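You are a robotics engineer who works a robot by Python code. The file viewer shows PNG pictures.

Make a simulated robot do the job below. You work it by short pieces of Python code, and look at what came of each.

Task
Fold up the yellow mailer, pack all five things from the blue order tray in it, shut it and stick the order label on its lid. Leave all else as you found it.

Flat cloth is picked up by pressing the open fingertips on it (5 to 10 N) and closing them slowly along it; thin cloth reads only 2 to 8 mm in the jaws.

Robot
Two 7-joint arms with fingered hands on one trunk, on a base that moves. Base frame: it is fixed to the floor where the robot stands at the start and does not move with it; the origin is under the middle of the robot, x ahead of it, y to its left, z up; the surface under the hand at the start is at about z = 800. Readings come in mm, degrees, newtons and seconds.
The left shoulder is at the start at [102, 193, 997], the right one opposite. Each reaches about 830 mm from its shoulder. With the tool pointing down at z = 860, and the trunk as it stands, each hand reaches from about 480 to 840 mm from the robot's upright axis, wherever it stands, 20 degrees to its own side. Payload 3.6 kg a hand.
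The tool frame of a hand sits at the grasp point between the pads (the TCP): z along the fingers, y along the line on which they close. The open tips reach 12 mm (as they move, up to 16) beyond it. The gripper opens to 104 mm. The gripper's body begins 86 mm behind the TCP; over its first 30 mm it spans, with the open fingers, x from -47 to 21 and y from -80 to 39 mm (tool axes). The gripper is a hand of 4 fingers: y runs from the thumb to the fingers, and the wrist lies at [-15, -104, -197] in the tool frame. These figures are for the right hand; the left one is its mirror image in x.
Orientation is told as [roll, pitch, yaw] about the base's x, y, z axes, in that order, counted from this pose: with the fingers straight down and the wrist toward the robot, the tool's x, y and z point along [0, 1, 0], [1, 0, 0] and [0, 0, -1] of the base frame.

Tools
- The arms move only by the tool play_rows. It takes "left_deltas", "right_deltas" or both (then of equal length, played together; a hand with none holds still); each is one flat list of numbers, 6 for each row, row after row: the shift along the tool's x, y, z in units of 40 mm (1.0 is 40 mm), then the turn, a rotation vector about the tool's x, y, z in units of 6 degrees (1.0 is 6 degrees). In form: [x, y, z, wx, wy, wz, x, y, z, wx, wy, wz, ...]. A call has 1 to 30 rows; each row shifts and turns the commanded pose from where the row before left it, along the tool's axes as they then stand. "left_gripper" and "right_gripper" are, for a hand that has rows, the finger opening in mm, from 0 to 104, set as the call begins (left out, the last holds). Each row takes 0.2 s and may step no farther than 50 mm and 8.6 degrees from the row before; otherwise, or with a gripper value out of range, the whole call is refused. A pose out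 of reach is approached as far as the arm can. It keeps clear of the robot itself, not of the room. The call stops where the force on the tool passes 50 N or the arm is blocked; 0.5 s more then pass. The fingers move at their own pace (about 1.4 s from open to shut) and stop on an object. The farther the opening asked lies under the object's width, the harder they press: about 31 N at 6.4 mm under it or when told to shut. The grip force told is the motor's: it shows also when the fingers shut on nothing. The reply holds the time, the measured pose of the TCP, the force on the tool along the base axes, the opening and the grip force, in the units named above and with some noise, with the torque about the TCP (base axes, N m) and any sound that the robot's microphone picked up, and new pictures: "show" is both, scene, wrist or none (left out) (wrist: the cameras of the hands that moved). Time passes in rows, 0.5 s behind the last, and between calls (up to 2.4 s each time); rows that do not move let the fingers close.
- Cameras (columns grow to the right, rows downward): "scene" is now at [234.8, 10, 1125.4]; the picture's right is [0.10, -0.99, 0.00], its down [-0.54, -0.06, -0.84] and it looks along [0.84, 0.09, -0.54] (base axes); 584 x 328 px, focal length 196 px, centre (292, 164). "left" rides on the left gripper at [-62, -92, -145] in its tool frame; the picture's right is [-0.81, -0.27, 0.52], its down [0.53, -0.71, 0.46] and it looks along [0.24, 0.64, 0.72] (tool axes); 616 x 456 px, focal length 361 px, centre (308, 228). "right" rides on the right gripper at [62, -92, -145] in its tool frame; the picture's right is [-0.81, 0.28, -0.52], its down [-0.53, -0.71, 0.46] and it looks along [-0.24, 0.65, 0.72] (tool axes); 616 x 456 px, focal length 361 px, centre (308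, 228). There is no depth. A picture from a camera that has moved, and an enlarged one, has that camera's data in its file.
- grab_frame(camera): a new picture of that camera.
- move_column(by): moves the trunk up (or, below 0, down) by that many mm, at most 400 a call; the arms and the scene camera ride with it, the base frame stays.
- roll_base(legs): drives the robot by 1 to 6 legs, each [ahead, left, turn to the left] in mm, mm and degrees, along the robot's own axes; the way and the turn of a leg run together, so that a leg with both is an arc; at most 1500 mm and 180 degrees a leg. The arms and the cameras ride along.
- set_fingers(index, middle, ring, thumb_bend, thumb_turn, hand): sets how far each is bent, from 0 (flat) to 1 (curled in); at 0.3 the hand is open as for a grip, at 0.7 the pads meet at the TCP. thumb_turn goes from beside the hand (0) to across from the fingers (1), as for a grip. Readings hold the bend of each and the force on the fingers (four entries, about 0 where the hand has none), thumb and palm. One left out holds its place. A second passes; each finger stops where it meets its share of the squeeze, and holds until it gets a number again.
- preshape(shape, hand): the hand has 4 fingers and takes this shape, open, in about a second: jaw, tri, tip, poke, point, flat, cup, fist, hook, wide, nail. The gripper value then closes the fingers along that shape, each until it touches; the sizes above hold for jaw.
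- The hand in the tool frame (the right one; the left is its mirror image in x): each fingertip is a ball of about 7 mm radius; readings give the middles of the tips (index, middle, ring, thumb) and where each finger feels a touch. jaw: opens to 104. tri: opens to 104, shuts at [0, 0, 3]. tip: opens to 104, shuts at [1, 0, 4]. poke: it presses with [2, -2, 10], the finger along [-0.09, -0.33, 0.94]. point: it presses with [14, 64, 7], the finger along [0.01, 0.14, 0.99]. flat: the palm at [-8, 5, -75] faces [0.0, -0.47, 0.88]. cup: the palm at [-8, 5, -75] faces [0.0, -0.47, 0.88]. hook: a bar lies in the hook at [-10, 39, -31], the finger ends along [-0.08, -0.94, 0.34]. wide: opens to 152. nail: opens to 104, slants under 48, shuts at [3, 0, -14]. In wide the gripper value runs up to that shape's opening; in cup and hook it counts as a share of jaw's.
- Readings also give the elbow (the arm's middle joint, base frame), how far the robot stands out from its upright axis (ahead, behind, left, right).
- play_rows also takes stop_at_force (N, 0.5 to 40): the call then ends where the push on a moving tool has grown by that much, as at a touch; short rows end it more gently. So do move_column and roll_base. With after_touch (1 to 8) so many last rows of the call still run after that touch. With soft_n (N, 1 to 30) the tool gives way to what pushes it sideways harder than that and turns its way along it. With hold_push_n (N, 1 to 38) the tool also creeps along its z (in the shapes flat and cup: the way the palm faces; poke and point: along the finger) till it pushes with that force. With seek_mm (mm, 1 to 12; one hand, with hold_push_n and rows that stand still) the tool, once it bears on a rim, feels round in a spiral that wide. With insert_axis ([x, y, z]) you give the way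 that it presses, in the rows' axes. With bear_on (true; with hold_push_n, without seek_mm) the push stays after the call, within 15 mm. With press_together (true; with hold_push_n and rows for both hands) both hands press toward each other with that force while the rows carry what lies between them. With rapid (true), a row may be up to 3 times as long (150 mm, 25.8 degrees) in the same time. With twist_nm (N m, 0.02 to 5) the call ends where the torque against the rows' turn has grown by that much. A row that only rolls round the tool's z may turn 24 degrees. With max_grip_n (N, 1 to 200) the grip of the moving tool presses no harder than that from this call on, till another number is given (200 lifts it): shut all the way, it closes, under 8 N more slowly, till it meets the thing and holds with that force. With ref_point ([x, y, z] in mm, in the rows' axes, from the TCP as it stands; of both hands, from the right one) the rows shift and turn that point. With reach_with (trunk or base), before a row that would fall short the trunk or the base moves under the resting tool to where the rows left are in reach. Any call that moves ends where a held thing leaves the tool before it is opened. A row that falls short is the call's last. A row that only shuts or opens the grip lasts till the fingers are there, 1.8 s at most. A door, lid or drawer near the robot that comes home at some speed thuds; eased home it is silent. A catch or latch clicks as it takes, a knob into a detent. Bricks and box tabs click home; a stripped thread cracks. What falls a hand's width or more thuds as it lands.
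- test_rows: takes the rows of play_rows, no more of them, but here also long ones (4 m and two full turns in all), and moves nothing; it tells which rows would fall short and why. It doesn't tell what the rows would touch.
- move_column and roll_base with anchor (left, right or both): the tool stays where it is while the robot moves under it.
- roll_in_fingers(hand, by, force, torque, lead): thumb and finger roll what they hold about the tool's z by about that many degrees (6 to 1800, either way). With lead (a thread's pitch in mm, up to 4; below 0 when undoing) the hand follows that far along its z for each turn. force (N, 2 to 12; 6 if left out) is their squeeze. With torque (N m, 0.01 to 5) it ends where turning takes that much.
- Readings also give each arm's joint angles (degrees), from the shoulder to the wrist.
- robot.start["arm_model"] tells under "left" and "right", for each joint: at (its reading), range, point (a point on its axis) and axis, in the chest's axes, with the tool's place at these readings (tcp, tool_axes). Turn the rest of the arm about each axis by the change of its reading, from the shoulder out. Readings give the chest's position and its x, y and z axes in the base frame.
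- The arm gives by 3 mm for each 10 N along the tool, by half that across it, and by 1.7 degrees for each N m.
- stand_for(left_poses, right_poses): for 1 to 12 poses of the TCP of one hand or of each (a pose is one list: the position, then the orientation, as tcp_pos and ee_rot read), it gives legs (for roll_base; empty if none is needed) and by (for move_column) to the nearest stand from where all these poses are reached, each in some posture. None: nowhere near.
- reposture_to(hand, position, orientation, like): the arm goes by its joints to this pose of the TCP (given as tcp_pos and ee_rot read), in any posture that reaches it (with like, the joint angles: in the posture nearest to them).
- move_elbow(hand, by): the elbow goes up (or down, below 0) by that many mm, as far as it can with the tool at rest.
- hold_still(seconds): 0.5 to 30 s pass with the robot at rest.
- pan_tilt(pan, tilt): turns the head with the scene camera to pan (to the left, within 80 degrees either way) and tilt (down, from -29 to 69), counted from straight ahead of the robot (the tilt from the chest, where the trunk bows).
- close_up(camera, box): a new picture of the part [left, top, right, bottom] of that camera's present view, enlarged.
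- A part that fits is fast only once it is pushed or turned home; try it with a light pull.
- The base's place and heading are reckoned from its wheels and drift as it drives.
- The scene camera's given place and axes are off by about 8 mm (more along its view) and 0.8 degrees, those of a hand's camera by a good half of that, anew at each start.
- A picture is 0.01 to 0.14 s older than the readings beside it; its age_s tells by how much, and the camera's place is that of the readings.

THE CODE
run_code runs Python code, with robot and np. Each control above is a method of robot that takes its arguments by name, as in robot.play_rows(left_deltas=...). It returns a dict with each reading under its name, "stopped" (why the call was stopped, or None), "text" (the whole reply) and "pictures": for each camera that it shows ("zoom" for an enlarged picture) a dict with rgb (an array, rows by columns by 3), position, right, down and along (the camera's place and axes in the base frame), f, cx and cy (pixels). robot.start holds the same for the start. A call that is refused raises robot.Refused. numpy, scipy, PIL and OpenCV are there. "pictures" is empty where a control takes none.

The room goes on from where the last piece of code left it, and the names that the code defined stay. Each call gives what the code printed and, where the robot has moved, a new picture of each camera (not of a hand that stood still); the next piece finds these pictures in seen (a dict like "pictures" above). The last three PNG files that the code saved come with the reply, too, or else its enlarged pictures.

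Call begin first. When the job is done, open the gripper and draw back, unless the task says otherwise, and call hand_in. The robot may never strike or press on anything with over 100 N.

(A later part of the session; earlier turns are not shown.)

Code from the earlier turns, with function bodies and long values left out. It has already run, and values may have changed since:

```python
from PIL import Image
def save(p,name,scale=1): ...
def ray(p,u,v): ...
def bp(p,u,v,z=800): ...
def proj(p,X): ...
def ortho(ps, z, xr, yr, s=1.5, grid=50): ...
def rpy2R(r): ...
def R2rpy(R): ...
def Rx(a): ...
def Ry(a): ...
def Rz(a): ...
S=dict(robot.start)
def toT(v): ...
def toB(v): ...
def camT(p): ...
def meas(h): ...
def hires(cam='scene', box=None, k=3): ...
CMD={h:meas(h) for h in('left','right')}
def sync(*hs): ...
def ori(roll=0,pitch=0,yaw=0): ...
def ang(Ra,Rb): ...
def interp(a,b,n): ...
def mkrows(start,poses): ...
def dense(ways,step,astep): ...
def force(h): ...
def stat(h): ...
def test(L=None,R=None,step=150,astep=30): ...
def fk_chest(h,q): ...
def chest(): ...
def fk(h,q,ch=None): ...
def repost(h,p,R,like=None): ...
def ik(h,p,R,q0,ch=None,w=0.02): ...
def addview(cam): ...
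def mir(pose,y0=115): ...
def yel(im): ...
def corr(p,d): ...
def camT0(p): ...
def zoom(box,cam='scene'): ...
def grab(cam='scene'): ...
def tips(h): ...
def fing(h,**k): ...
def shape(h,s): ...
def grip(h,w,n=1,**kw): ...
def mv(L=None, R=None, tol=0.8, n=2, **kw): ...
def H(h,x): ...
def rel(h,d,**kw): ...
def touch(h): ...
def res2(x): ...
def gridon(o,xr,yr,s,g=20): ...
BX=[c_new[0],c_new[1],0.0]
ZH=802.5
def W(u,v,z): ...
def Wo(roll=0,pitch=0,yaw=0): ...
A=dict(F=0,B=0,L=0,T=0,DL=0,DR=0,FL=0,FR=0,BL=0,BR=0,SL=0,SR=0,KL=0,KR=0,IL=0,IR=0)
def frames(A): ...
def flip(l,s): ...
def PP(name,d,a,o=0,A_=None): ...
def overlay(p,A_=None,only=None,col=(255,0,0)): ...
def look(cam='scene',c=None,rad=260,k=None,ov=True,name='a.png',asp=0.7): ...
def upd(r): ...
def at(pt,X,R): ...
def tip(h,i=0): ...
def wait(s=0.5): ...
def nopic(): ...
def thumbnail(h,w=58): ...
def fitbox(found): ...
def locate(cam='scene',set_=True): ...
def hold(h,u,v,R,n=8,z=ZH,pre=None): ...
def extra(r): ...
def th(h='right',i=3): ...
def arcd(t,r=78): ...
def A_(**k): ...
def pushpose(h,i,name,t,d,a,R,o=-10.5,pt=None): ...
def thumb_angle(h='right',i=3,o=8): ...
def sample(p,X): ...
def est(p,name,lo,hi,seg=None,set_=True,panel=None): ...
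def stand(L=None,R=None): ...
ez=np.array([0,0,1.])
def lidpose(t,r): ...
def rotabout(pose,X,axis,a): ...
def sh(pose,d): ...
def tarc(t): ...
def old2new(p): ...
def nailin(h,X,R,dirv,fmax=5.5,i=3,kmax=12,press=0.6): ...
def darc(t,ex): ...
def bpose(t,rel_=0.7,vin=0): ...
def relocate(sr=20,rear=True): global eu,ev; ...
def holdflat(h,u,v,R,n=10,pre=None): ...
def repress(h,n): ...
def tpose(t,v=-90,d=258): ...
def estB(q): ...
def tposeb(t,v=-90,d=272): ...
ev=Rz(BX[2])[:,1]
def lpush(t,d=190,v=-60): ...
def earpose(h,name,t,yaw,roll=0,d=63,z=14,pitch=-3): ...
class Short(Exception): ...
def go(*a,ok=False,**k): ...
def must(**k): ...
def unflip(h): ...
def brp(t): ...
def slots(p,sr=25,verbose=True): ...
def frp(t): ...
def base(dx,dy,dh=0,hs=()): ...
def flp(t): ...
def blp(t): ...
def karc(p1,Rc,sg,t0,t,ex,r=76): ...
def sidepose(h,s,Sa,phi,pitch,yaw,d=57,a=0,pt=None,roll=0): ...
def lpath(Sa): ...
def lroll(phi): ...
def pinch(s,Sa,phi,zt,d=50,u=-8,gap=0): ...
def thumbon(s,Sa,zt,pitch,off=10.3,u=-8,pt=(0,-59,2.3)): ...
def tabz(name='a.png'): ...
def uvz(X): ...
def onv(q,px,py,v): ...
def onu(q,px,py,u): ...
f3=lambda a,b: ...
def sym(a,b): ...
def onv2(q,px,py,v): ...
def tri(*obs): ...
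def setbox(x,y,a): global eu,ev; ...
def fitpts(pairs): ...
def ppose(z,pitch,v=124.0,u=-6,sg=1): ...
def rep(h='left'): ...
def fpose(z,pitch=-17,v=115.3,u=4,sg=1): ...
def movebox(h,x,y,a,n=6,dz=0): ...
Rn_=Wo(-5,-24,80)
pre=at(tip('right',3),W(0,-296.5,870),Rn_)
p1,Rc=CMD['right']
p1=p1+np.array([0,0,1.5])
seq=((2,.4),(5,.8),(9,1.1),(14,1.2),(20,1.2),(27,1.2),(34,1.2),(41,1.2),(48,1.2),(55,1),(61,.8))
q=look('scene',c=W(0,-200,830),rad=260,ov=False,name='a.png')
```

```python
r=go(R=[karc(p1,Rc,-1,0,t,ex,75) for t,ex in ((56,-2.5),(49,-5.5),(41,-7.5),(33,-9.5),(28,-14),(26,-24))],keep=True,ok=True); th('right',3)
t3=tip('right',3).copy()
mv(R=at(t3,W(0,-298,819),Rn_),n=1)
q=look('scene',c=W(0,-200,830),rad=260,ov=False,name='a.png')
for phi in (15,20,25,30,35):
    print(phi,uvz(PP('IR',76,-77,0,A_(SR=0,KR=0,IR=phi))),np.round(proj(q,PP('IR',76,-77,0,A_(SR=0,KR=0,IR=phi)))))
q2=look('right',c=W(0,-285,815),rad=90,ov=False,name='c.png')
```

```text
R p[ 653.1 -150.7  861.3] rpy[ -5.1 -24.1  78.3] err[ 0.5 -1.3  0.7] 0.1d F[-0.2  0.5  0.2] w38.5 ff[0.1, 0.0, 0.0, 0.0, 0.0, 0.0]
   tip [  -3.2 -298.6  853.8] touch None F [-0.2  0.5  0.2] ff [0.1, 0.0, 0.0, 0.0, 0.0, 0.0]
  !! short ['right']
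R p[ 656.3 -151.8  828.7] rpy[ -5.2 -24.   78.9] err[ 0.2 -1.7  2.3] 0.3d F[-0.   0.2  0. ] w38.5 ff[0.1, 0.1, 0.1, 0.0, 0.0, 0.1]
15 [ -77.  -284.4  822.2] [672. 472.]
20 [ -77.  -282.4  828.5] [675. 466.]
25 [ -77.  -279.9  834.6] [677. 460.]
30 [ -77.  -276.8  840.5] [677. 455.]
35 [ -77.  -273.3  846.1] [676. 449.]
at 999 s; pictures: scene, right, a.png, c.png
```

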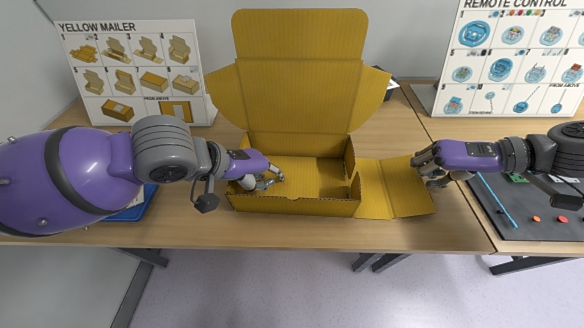

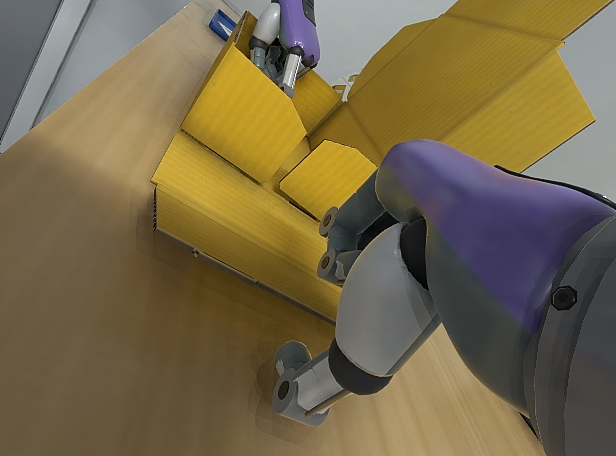

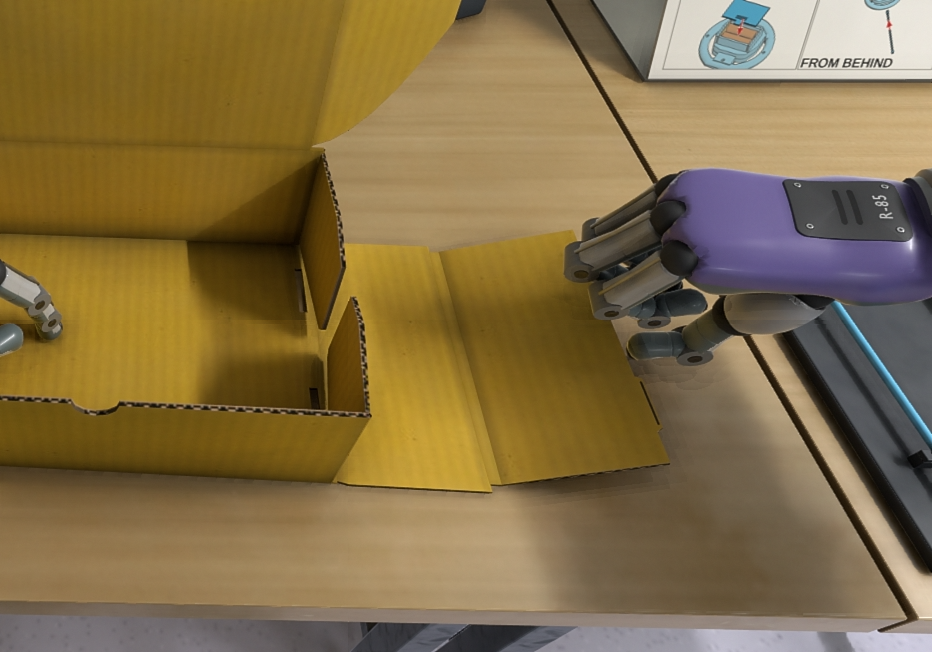

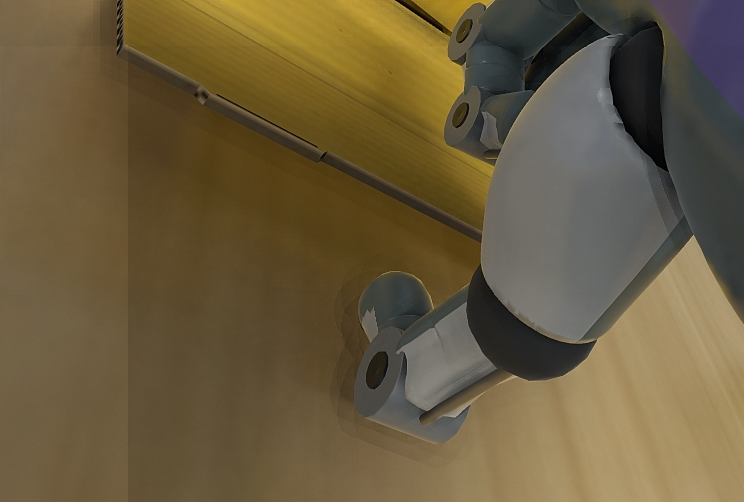

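```python
setbox(*(W(0,2.5,0)[:2]),BX[2])
mv(R=at(t3,W(0,-296,816),Rn_),n=1)
mv(R=at(t3,W(0,-272,816),Rn_),n=0,step=6); th('right',3)
def sp(Sa): return sidepose('right','R',Sa,np.interp(Sa,[0,8,20,30,90],[26,36,43,45,45]),np.interp(Sa,[0,90],[-24,-10]),80,pt=t3,roll=np.interp(Sa,[0,40],[-5,0]))
ws=[sp(s_) for s_ in (0,4,8,14,20,28,36,44,52,60,68,76,83,90)]
print(test(R=ws))
r=go(R=ws[:8],step=10); th('right',3)
q=look('scene',c=W(0,-150,860),rad=260,ov=False,name='a.png')
```

```text
BX [655.9 114.8  -1.5]
R p[ 656.1 -146.7  823.7] rpy[ -4.7 -24.   78.2] err[-0.2 -1.   0.3] 0.3d F[-0.2  0.2 -0.6] w38.5 ff[0.0, 0.0, 0.1, 0.0, 0.0, 0.0]
R p[ 656.9 -120.4  823.3] rpy[ -4.9 -23.9  78.8] err[-0.   1.3 -0.1] 0.3d F[0.3 0.9 0.2] w38.5 ff[0.0, 0.0, 0.1, 0.0, 0.1, 0.0]
   tip [   0.1 -270.8  815.9] touch None F [0.3 0.9 0.2] ff [0.0, 0.0, 0.1, 0.0, 0.1, 0.0]
every row is in reach
right fingertips at the last pose, as now bent (base frame): [[647.0, -95.0, 982.0], [662.0, -94.0, 978.0], [675.0, -104.0, 986.0], [644.0, -114.0, 933.0]]
R p[659.6 -46.7 921.6] rpy[ -0.1 -17.3  78.2] err[ 1.3 -2.3 -1.6] 0.4d F[ 0.1 -0.6  0.8] w38.7 ff[0.0, 0.1, 0.0, 0.1, 1.3, 0.1]
   tip [   1.  -198.5  918.4] touch [None, None, None, [1.1, -31.0, -5.5]] F [ 0.1 -0.6  0.8] ff [0.0, 0.1, 0.0, 0.1, 1.3, 0.1]
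at 1005 s; pictures: scene, right, left, a.png
```

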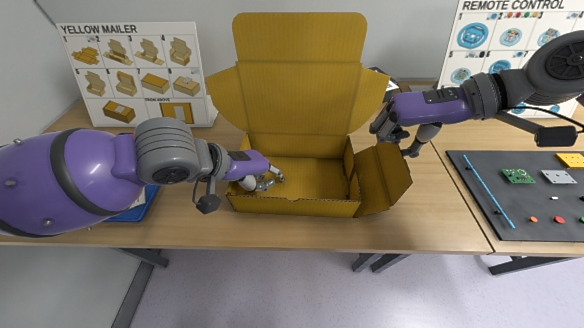

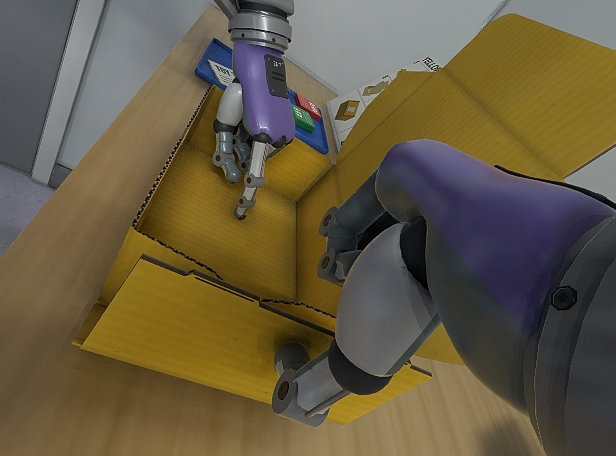

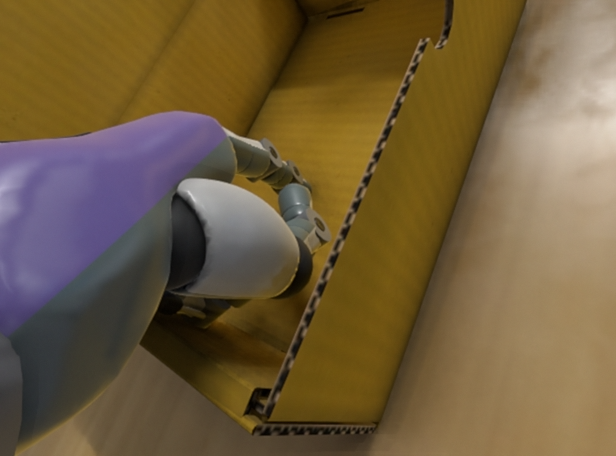

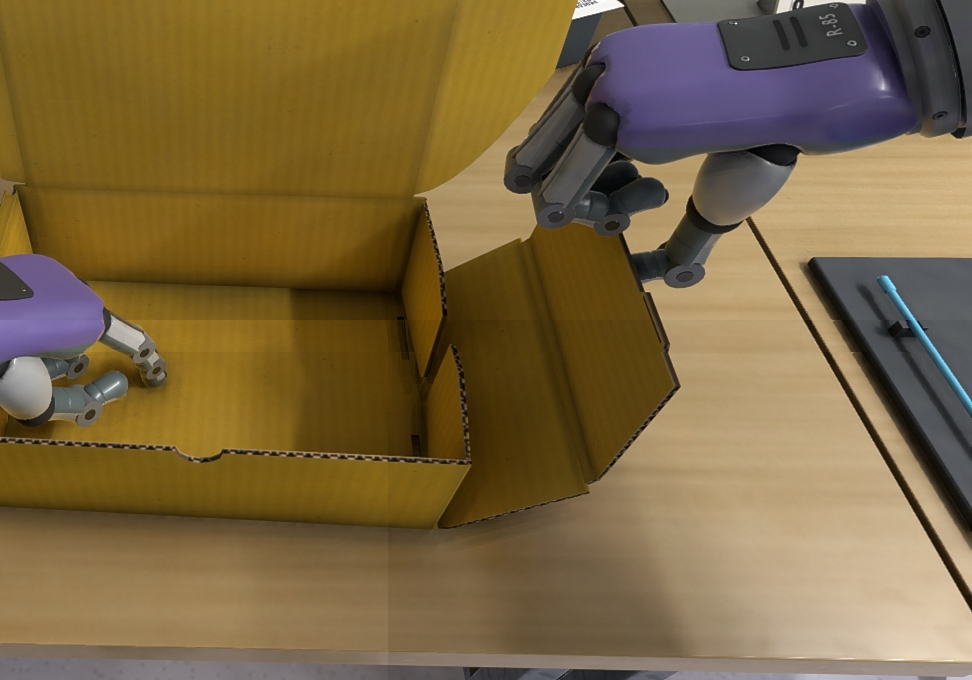

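```python
r=go(R=ws[8:],step=10,keep=True); th('right',3); print(S['right_joint angles'])
A.update(SR=90,KR=22,IR=23)
q=look('scene',c=W(0,-100,880),rad=220,ov=True,name='a.png')
q2=look('left',c=W(0,-115,870),rad=130,ov=False,name='b.png')
```

```text
R p[661.9  60.7 931. ] rpy[ -0.1 -10.1  78.3] err[ 0.9 -1.1 -1.9] 0.3d F[-0.2 -0.2  1.3] w38.3 ff[0.0, 0.1, 0.0, 0.1, 1.4, 0.0]
   tip [  0.6 -91.1 931.8] touch [None, None, None, [5.9, -36.0, 0.7]] F [-0.2 -0.2  1.3] ff [0.0, 0.1, 0.0, 0.1, 1.4, 0.0]
[120.4, 63.0, -88.8, 122.8, 100.2, -44.2, -15.1]
at 1008 s; pictures: scene, right, left, a.png, b.png
```

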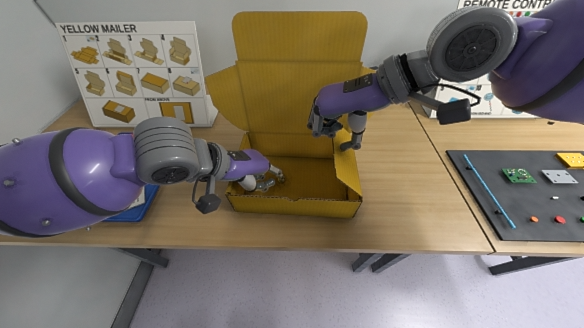

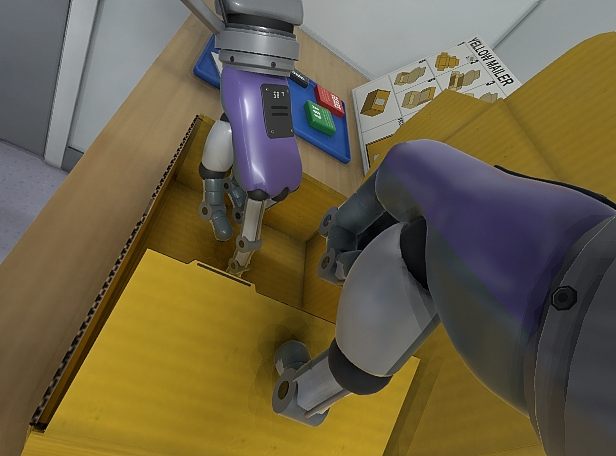

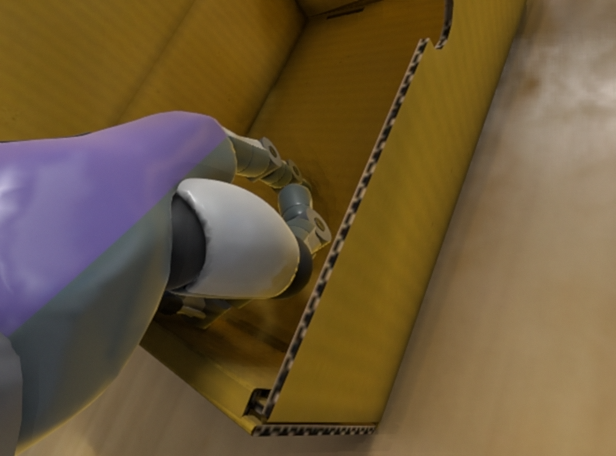

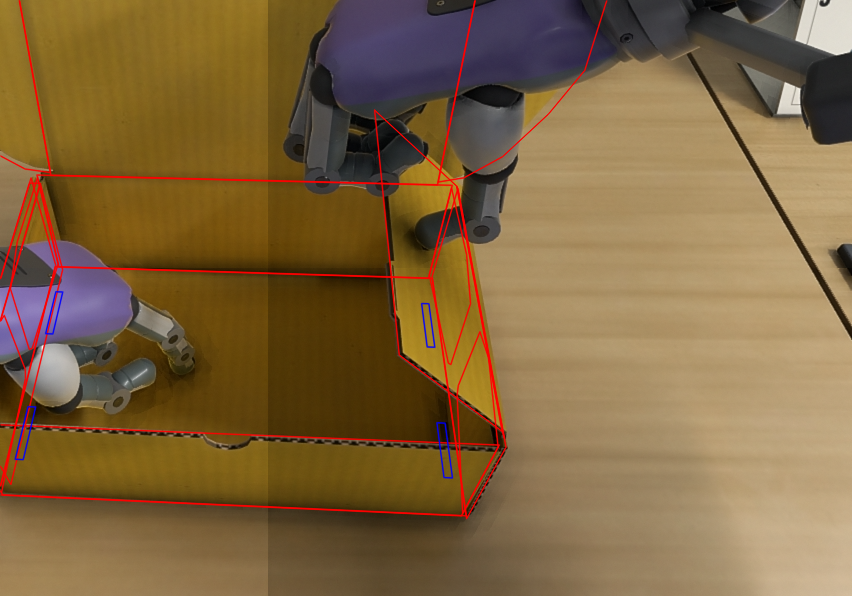

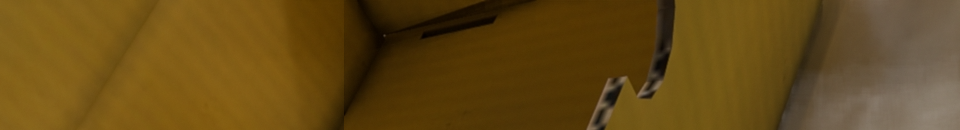

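```python
def sp2(phi): return sidepose('right','R',90.5,phi,np.interp(phi,[45,90,130,142],[-10,4,17,26]),80,pt=t3)
phis=(55,65,75,85,95,105,115,125,133,141)
print(test(R=[sp2(x) for x in phis]))
for grp in (phis[:3],phis[3:5],phis[5:7],phis[7:]):
    r=go(R=[sp2(x) for x in grp],step=8,keep=True,quiet=True); th('right',3)
    if np.linalg.norm(force('right'))>8: break
print(S['right_joint angles'])
q=look('scene',c=W(0,-100,880),rad=220,ov=False,name='a.png')
```

```text
every row is in reach
right fingertips at the last pose, as now bent (base frame): [[661.0, -60.0, 873.0], [675.0, -63.0, 865.0], [690.0, -69.0, 875.0], [648.0, -102.0, 844.0]]
   tip [ -1.1 -70.5 909. ] touch [None, None, None, [-4.6, -34.9, 2.5]] F [-0.4 -0.8  2.4] ff [0.0, 0.0, 0.0, 0.0, 2.1, 0.0]
   tip [ -0.2 -65.8 888.9] touch [None, None, None, [-5.2, -34.7, 1.9]] F [ 0.3 -0.1  1.6] ff [0.1, 0.0, 0.1, 0.0, 1.7, 0.1]
   tip [  1.9 -63.1 868.5] touch [None, None, None, [-3.5, -35.1, 1.9]] F [0.7 0.1 1.5] ff [0.0, 0.0, 0.0, 0.0, 1.6, 0.0]
   tip [  0.2 -76.6 844.8] touch [None, None, None, [-3.7, -34.5, 1.3]] F [0.4 1.2 1.6] ff [0.0, 0.1, 0.0, 0.0, 1.6, 0.1]
[121.2, 36.9, -101.9, 108.7, 84.9, -67.2, 2.0]
at 1014 s; pictures: scene, right, a.png
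```

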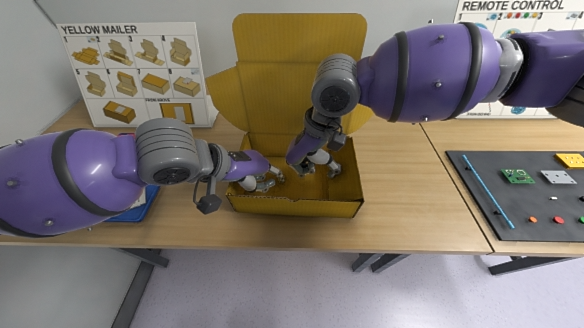

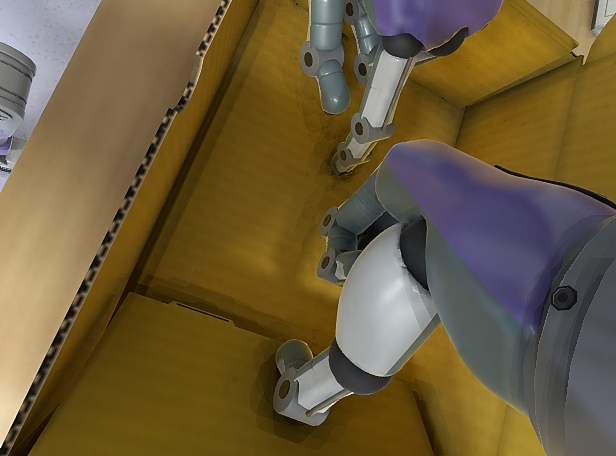

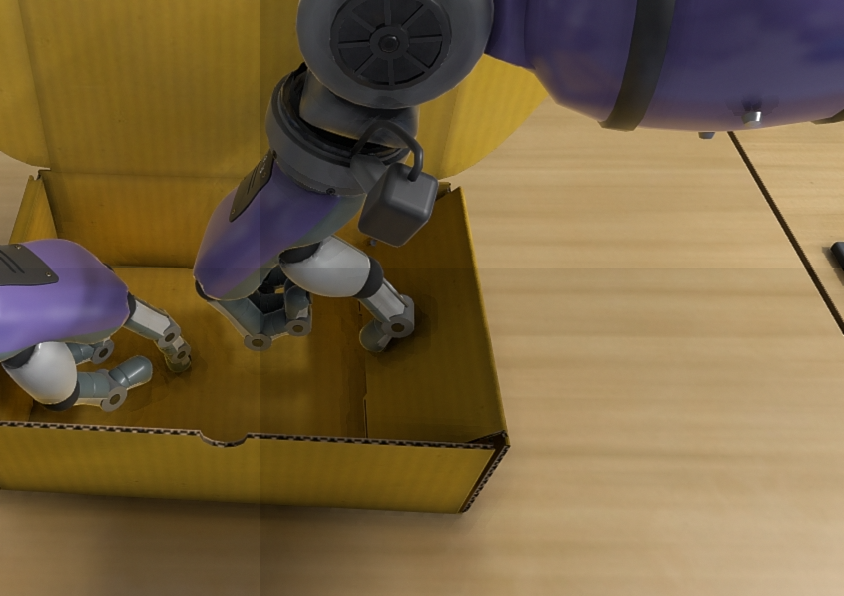

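```python
rl=[sp2(125),sp2(110)]+[sidepose('right','R',Sa,phi,pt_,80,pt=t3) for Sa,phi,pt_ in ((85,104,8),(78,98,4),(70,93,0),(62,88,-4),(56,80,-6))]
r=go(R=rl,step=8,quiet=True); th('right',3)
rel('right',[0,0,45],quiet=True)
q=look('scene',c=W(0,-120,880),rad=200,ov=False,name='a.png')
for Sa,phi in ((64,90),(70,90),(60,95),(70,100)):
    A2=A_(SR=Sa,KR=phi/2,IR=phi/2); print(Sa,phi,np.round(proj(q,PP('SR',79,-82,0,A2))),np.round(proj(q,PP('IR',76,-77,0,A2))))
```

```text
tip [  -0.3 -137.5  919.4] touch None F [-0.2 -0.1  0.1] ff [0.0, 0.0, 0.0, 0.0, 0.0, 0.0]
64 90 [620. 532.] [445. 456.]
70 90 [601. 527.] [409. 462.]
60 95 [631. 536.] [456. 462.]
70 100 [601. 527.] [392. 480.]
at 1019 s; pictures: scene, right, a.png
```

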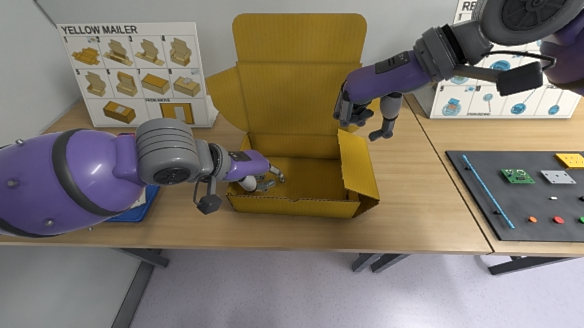

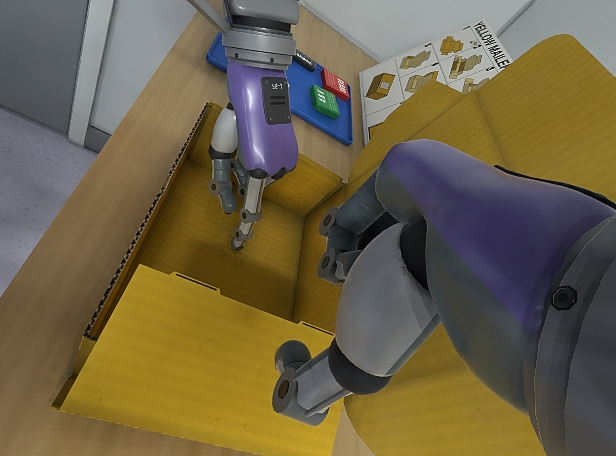

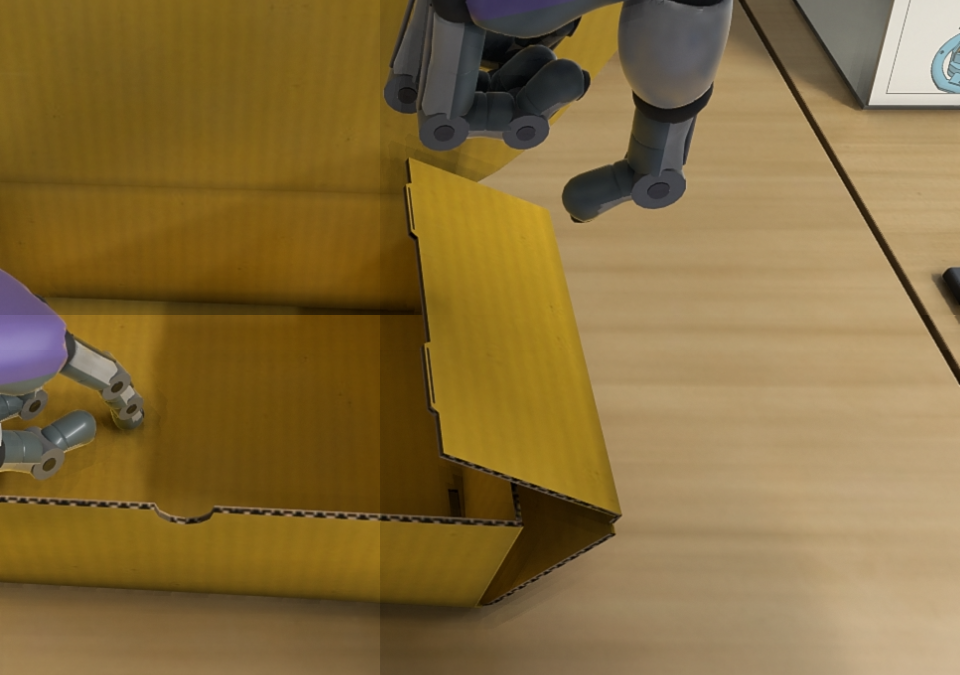

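```python
shape('right','jaw'); r=grip('right',104,6,max_grip_n=20); print(S['right_fingertips'])
a0=thumbon('R',65,50,-35,off=32)
ws=[sh(a0,ez*85),a0,thumbon('R',65,50,-35,off=12)]+[thumbon('R',s_,50,-35) for s_ in (70,76,82,87,90)]
print(test(R=ws))
mv(R=ws[0],n=0); mv(R=ws[1],n=1,step=20); print([uvz(t) for t in tips('right')])
r=go(R=ws[2:],step=5); th('right',3); print(S['right_joint angles'])
q=look('scene',c=W(0,-120,880),rad=200,ov=False,name='a.png')
```

```text
[[6.3, 58.3, 3.3], [-11.7, 57.9, 4.4], [-28.1, 59.1, 0.3], [0.2, -59.5, 1.6]]
every row is in reach
right fingertips at the last pose, as now bent (base frame): [[644.0, -59.0, 919.0], [660.0, -62.0, 919.0], [676.0, -68.0, 922.0], [626.0, -155.0, 852.0]]
R p[645.7 -14.7 953.8] rpy[  0.1 -35.5  88.4] err[ 1.  -1.1 -1.2] 0.5d F[-0.7 -0.1 -0.3] w104.0 ff[0.1, 0.1, 0.1, 0.0, 0.0, 0.1]
R p[643.  -15.2 871.2] rpy[  0.1 -34.8  88.5] err[-1.6 -1.6  1.2] 0.2d F[0.2 0.9 0.2] w103.1 ff[0.5, 0.0, 0.0, 0.1, 0.0, 0.0]
[array([-15.4, -81.7, 901.2]), array([  2.1, -80.2, 900.6]), array([ 18.5, -81.5, 904.6]), array([  -9.8, -178.2,  835.9])]
R p[646.4  27.4 888.1] rpy[ -0.4 -35.1  88.6] err[ 0.7  1.2 -0.1] 0.4d F[-0.6 -1.  -1.1] w101.0 ff[0.1, 0.0, 0.0, 0.1, 1.3, 0.1]
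   tip [  -7.1 -137.2  852.5] touch [None, None, None, [-0.3, -55.2, 5.3]] F [-0.6 -1.  -1.1] ff [0.1, 0.0, 0.0, 0.1, 1.3, 0.1]
[94.0, 73.4, -81.6, 113.7, 153.3, -37.6, -89.3]
at 1029 s; pictures: scene, right, left, a.png
```

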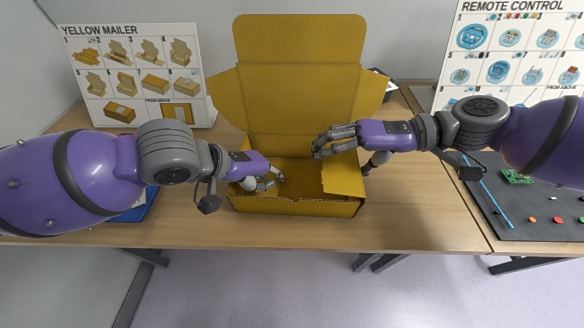

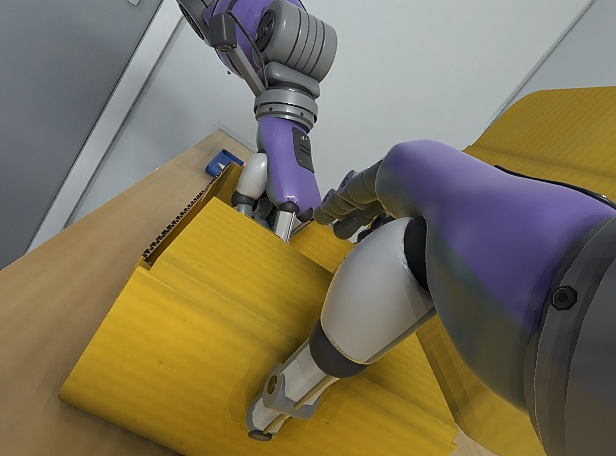

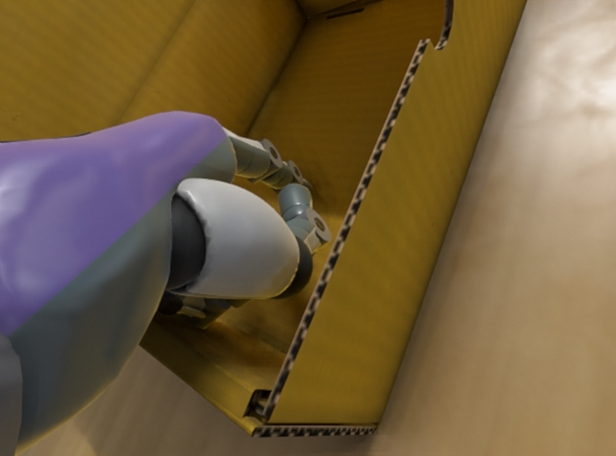

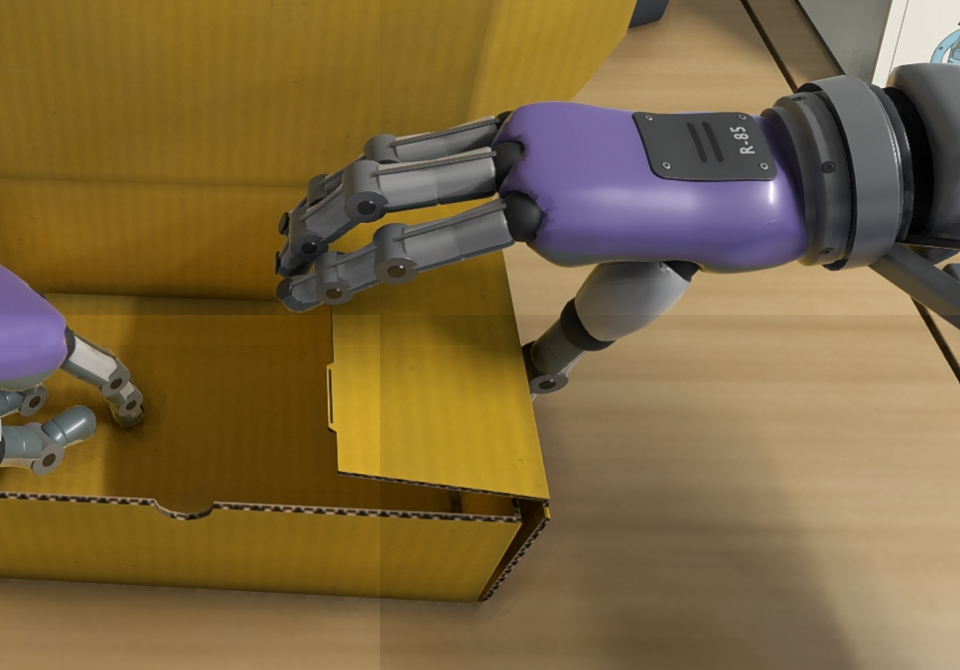

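```python
r=go(R=thumbon('R',90,50,-35,off=7.5),step=3,keep=True,quiet=True); th('right',3)
for w in (92,80,70):
    r=go(R=thumbon('R',90,50,-35,off=7.5,pt=(0,-(w/2+7.2),2.8)),step=2.5,keep=True,quiet=True,rg=w,ok=True); th('right',3)
for phi,zt in ((90,50),(104,48),(116,45),(127,43),(137,41)):
    ps,w,pt_=pinch('R',90,phi,zt)
    r=go(R=sh(ps,ev*1.5),step=2.5,astep=2.5,keep=True,quiet=True,rg=w-2,ok=True)
    print(phi,round(w),round(pt_),[uvz(t).tolist() for t in tips('right')[1::2]],force('right'),S['right_finger forces'])
q=look('scene',c=W(0,-120,880),rad=200,ov=False,name='a.png')
```

```text
tip [  -6.2 -134.8  852.4] touch [None, None, None, [-0.6, -54.2, 5.1]] F [ 0.7 -1.3 -0.2] ff [0.1, 0.1, 0.0, 0.1, 1.4, 0.0]
   tip [  -8.5 -133.3  851.3] touch [None, None, None, [0.0, -48.8, 6.3]] F [ 0.4 -1.1 -0.9] ff [0.0, 0.0, 0.0, 0.0, 1.2, 0.0]
   tip [  -7.4 -134.1  852.7] touch [None, None, None, [0.1, -42.0, 8.0]] F [-1.5 -1.7 -1.2] ff [0.1, 0.1, 0.0, 0.1, 1.9, 0.0]
   tip [  -8.5 -133.2  853.1] touch [None, None, None, [0.4, -38.3, 6.9]] F [ 0.6 -2.9 -1.5] ff [0.0, 0.0, 0.1, 0.0, 2.8, 0.1]
90 64 -34 [[2.0, -68.6, 893.4], [-8.0, -131.6, 851.5]] [-0.1 -2.4 -0.7] [0.0, 0.0, 0.0, 0.0, 2.5, 0.0]
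104 59 -26 [[3.2, -73.2, 880.6], [-7.4, -133.6, 851.6]] [-0.  -4.7  1.7] [0.0, 0.8, 0.0, 0.0, 4.5, 0.0]
116 55 -21 [[3.6, -71.9, 869.9], [-6.9, -132.5, 847.8]] [-0.7 -2.6  1.8] [0.5, 0.4, 0.0, 0.0, 4.4, 0.0]
127 50 -15 [[3.8, -74.9, 861.7], [-7.4, -132.9, 847.8]] [-0.9 -3.7  2.4] [0.6, 0.8, 0.1, 0.0, 5.5, 0.0]
137 44 -10 [[2.3, -81.7, 855.8], [-8.2, -132.5, 847.4]] [-1.5 -5.9  5.1] [0.6, 0.7, 0.0, 0.1, 6.6, 0.0]
at 1038 s; pictures: scene, right, left, a.png
```

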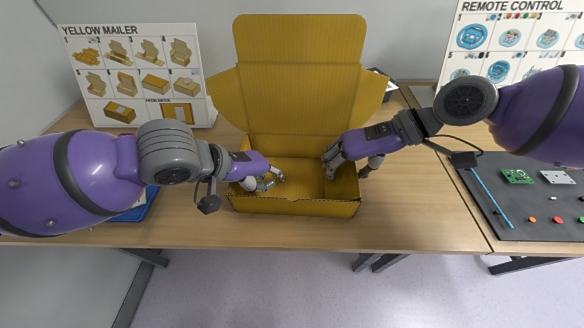

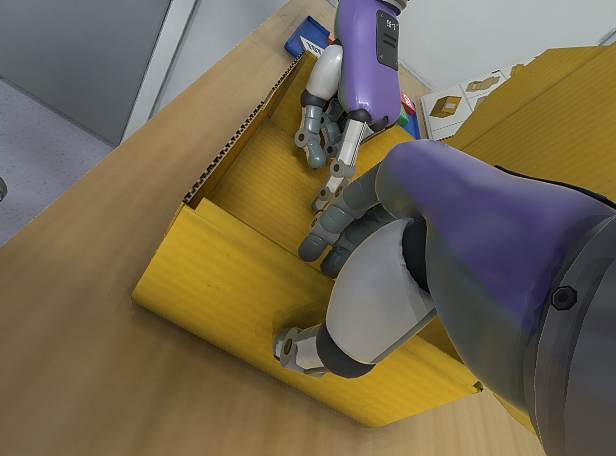

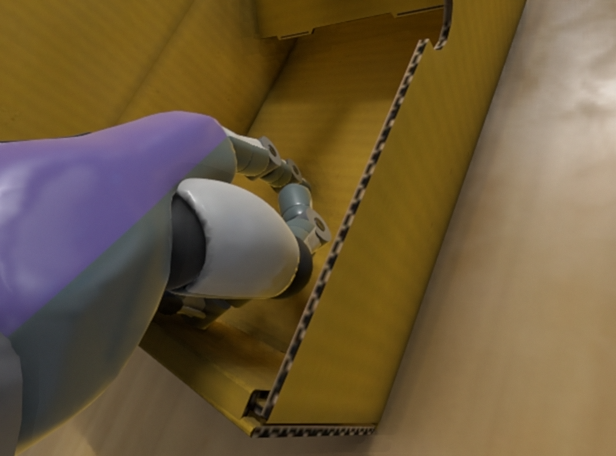

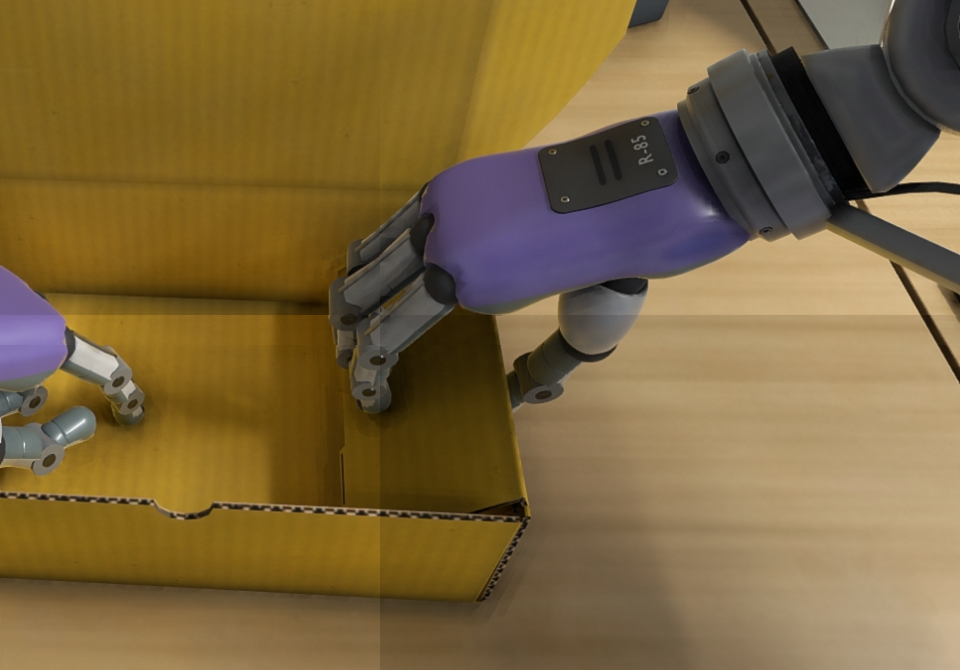

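```python
for phi,zt in ((146,41),(154,40),(161,39),(168,38),(174,37),(180,36)):
    ps,w,pt_=pinch('R',90,phi,zt)
    r=go(R=sh(ps,ev*0.5),step=2.5,astep=2.5,keep=True,quiet=True,rg=max(0,w-2),ok=True)
    print(phi,round(w),round(pt_),[uvz(t).tolist() for t in tips('right')[1::2]],force('right'),S['right_finger forces'],S['right_grip_width'])
def tabr(name='b.png'):
    p=grab('left'); u,v=proj(p,W(15,-118.7,ZH))
    q=hires('left',[int(u-95),max(0,int(v-35)),int(u+75),int(max(v,10)+45)],6); Image.fromarray(q['rgb']).save(name); return q
q=tabr()
```

```text
146 38 -4 [[2.3, -88.4, 848.4], [-8.0, -130.5, 845.4]] [-0.4 -3.   3.3] [0.6, 0.6, 0.5, 0.0, 4.6, 0.0] 31.4
154 33 0 [[3.2, -92.0, 843.4], [-7.5, -130.7, 845.0]] [ 0.8 -3.1  0.7] [1.6, 0.4, 0.4, 0.1, 5.1, 0.1] 29.6
161 28 4 [[2.9, -95.6, 840.6], [-7.0, -131.0, 844.1]] [ 1.1 -3.8  3.7] [1.4, 0.5, 0.2, 0.0, 5.3, 0.0] 24.9
168 23 8 [[3.5, -102.2, 837.3], [-7.3, -130.1, 842.5]] [ 0.4 -3.2  2.5] [4.0, 1.3, 0.6, 0.1, 9.3, 0.0] 21.1
174 18 11 [[4.2, -105.1, 836.3], [-7.6, -130.9, 842.2]] [-0.7 -1.8  5.5] [6.1, 3.0, 1.0, 0.1, 13.4, 0.0] 17.4
180 13 15 [[2.5, -109.0, 835.0], [-9.0, -131.2, 842.2]] [ 0.4 -2.5  6.8] [7.5, 3.8, 1.2, 0.0, 14.7, 0.1] 16.3
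at 1044 s; pictures: scene, right, left, b.png
```

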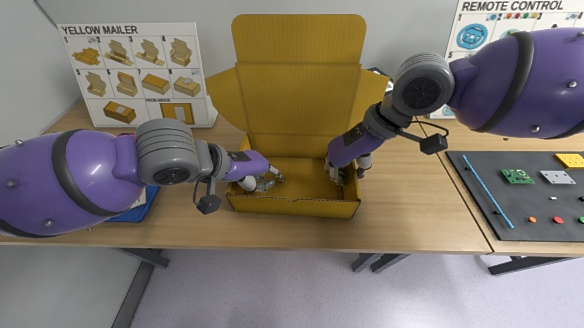

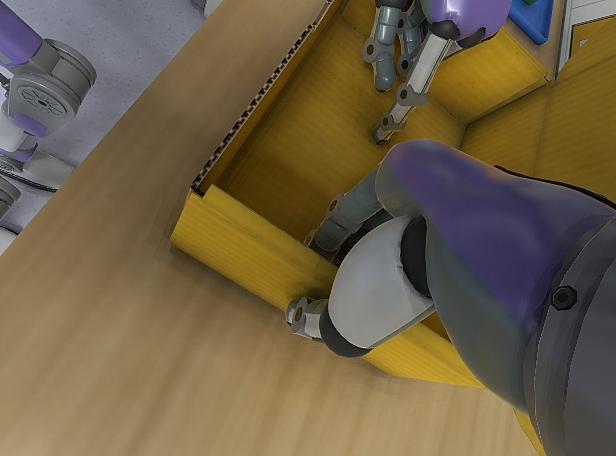

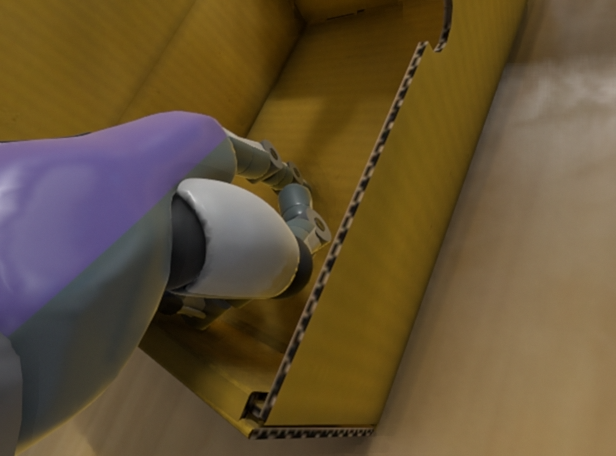

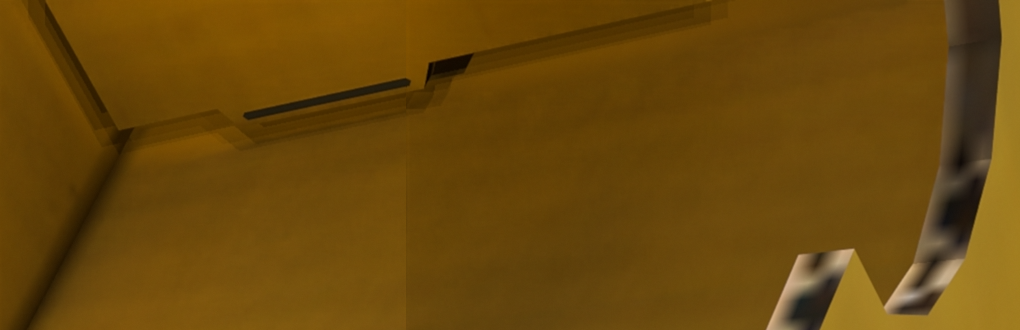

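```python
p,R_=CMD['right']
r=go(R=(p+ez*2.5-ev*1,R_),keep=True,quiet=True,ok=True)
r=grip('right',4,5,max_grip_n=30); rep('right'); print(S['right_grip_width'])
q=tabr()
q2=look('right',c=W(-60,-121,870),rad=50,ov=False,name='a.png')
```

```text
[0.68, 0.67, 0.68, 0.66, 1.0] [0.1, -8.2, 0.7] [[-15.3, -110.6, 833.8], [3.1, -110.5, 835.0], [19.4, -110.8, 838.0], [-8.0, -130.1, 841.5]] [12.2, 6.0, 3.0, 0.1, 22.6, 0.0] [ 3.1 -2.  -1. ]
12.4
at 1046 s; pictures: scene, right, left, b.png, a.png
```

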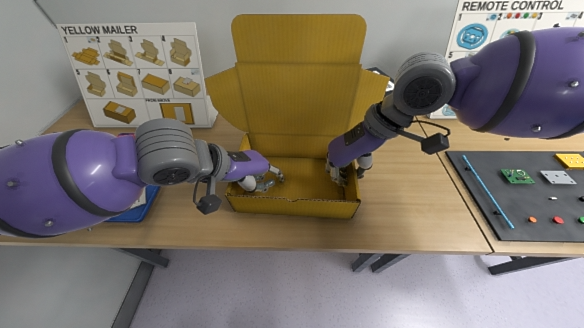

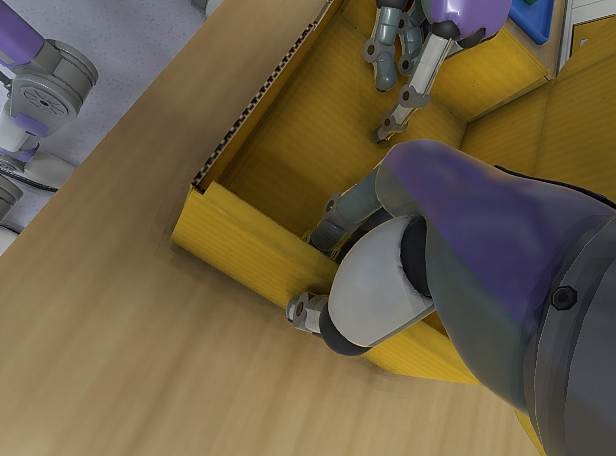

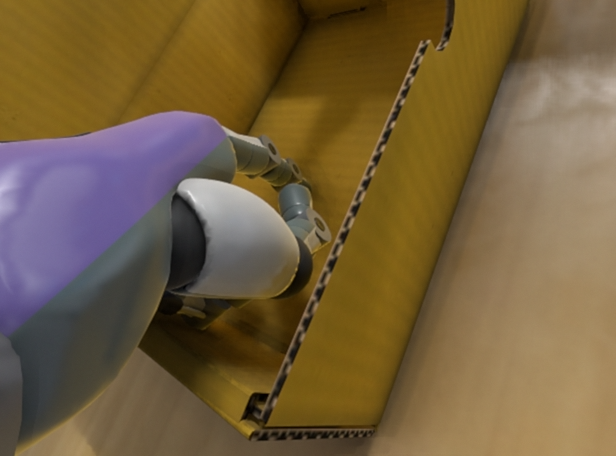

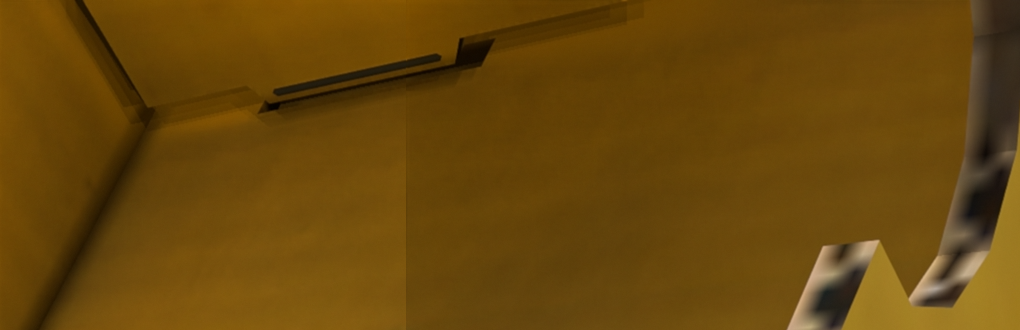

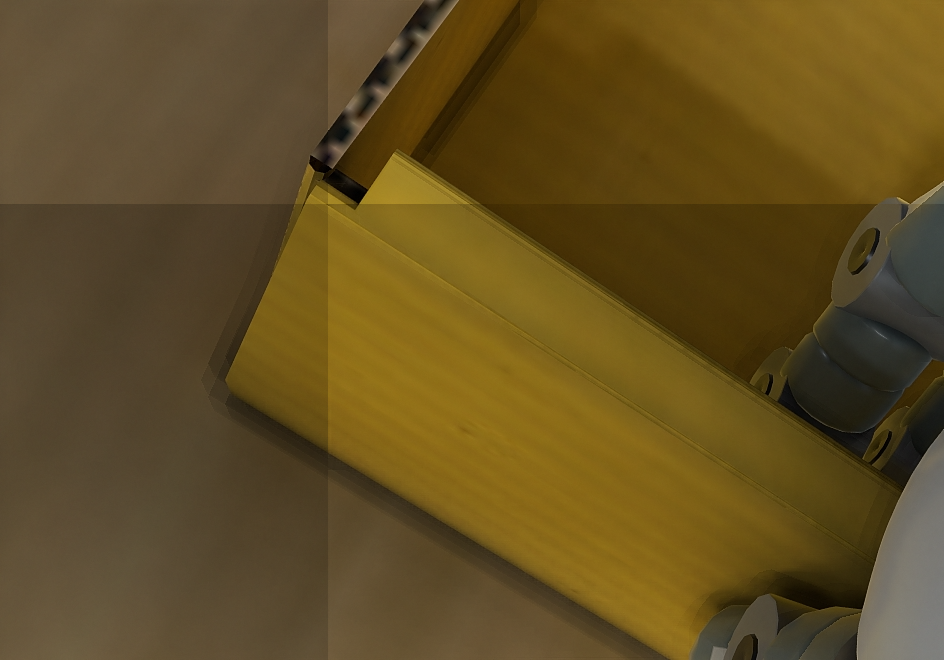

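```python
setbox(*(W(0,3.2,0)[:2]),BX[2])
r=grip('right',4,1,max_grip_n=10)
for z,pt_ in ((837,8),(835,0),(833,-7),(832,-12)):
    r=go(R=ppose(z,pt_,123.5,-6,-1),step=3,astep=3,quiet=True,ok=True)
rep('right')
r=upd(robot.play_rows(right_deltas=[0.]*6,max_grip_n=20))
fing('right',thumb_bend=0.45); wait(0.5); rep('right')
fing('right',thumb_turn=0.15,thumb_bend=0.25); wait(1.5); rep('right')
q=tabr()
q=look('scene',c=W(0,-120,860),rad=200,ov=False,name='a.png')
```

```text
BX [656.  118.   -1.5]
[0.69, 0.69, 0.68, 0.67, 1.0] [-0.6, -10.1, 2.4] [[-10.9, -112.9, 834.8], [4.0, -113.2, 836.3], [21.3, -112.7, 838.4], [-5.4, -133.0, 831.0]] [1.6, 1.5, 1.1, 0.0, 11.4, 0.0] [-1.6 -8.1  7.5]
[0.69, 0.68, 0.68, 0.55, 1.0] [-4.0, -36.5, 3.5] [[-12.2, -110.8, 832.9], [5.5, -109.7, 833.3], [22.2, -110.4, 837.0], [-1.1, -156.3, 822.8]] [0.9, 0.7, 0.2, 0.0, 0.0, 0.1] [-0.3  2.   1. ]
[0.69, 0.68, 0.68, 0.3, 0.39] [83.1, -54.5, -32.1] [[-12.2, -110.8, 832.9], [5.5, -109.7, 833.3], [22.2, -110.4, 837.0], [-88.2, -181.5, 853.9]] [0.9, 0.5, 0.1, 0.1, 0.1, 0.0] [-0.3  1.5  1.7]
at 1055 s; pictures: scene, right, b.png, a.png
```

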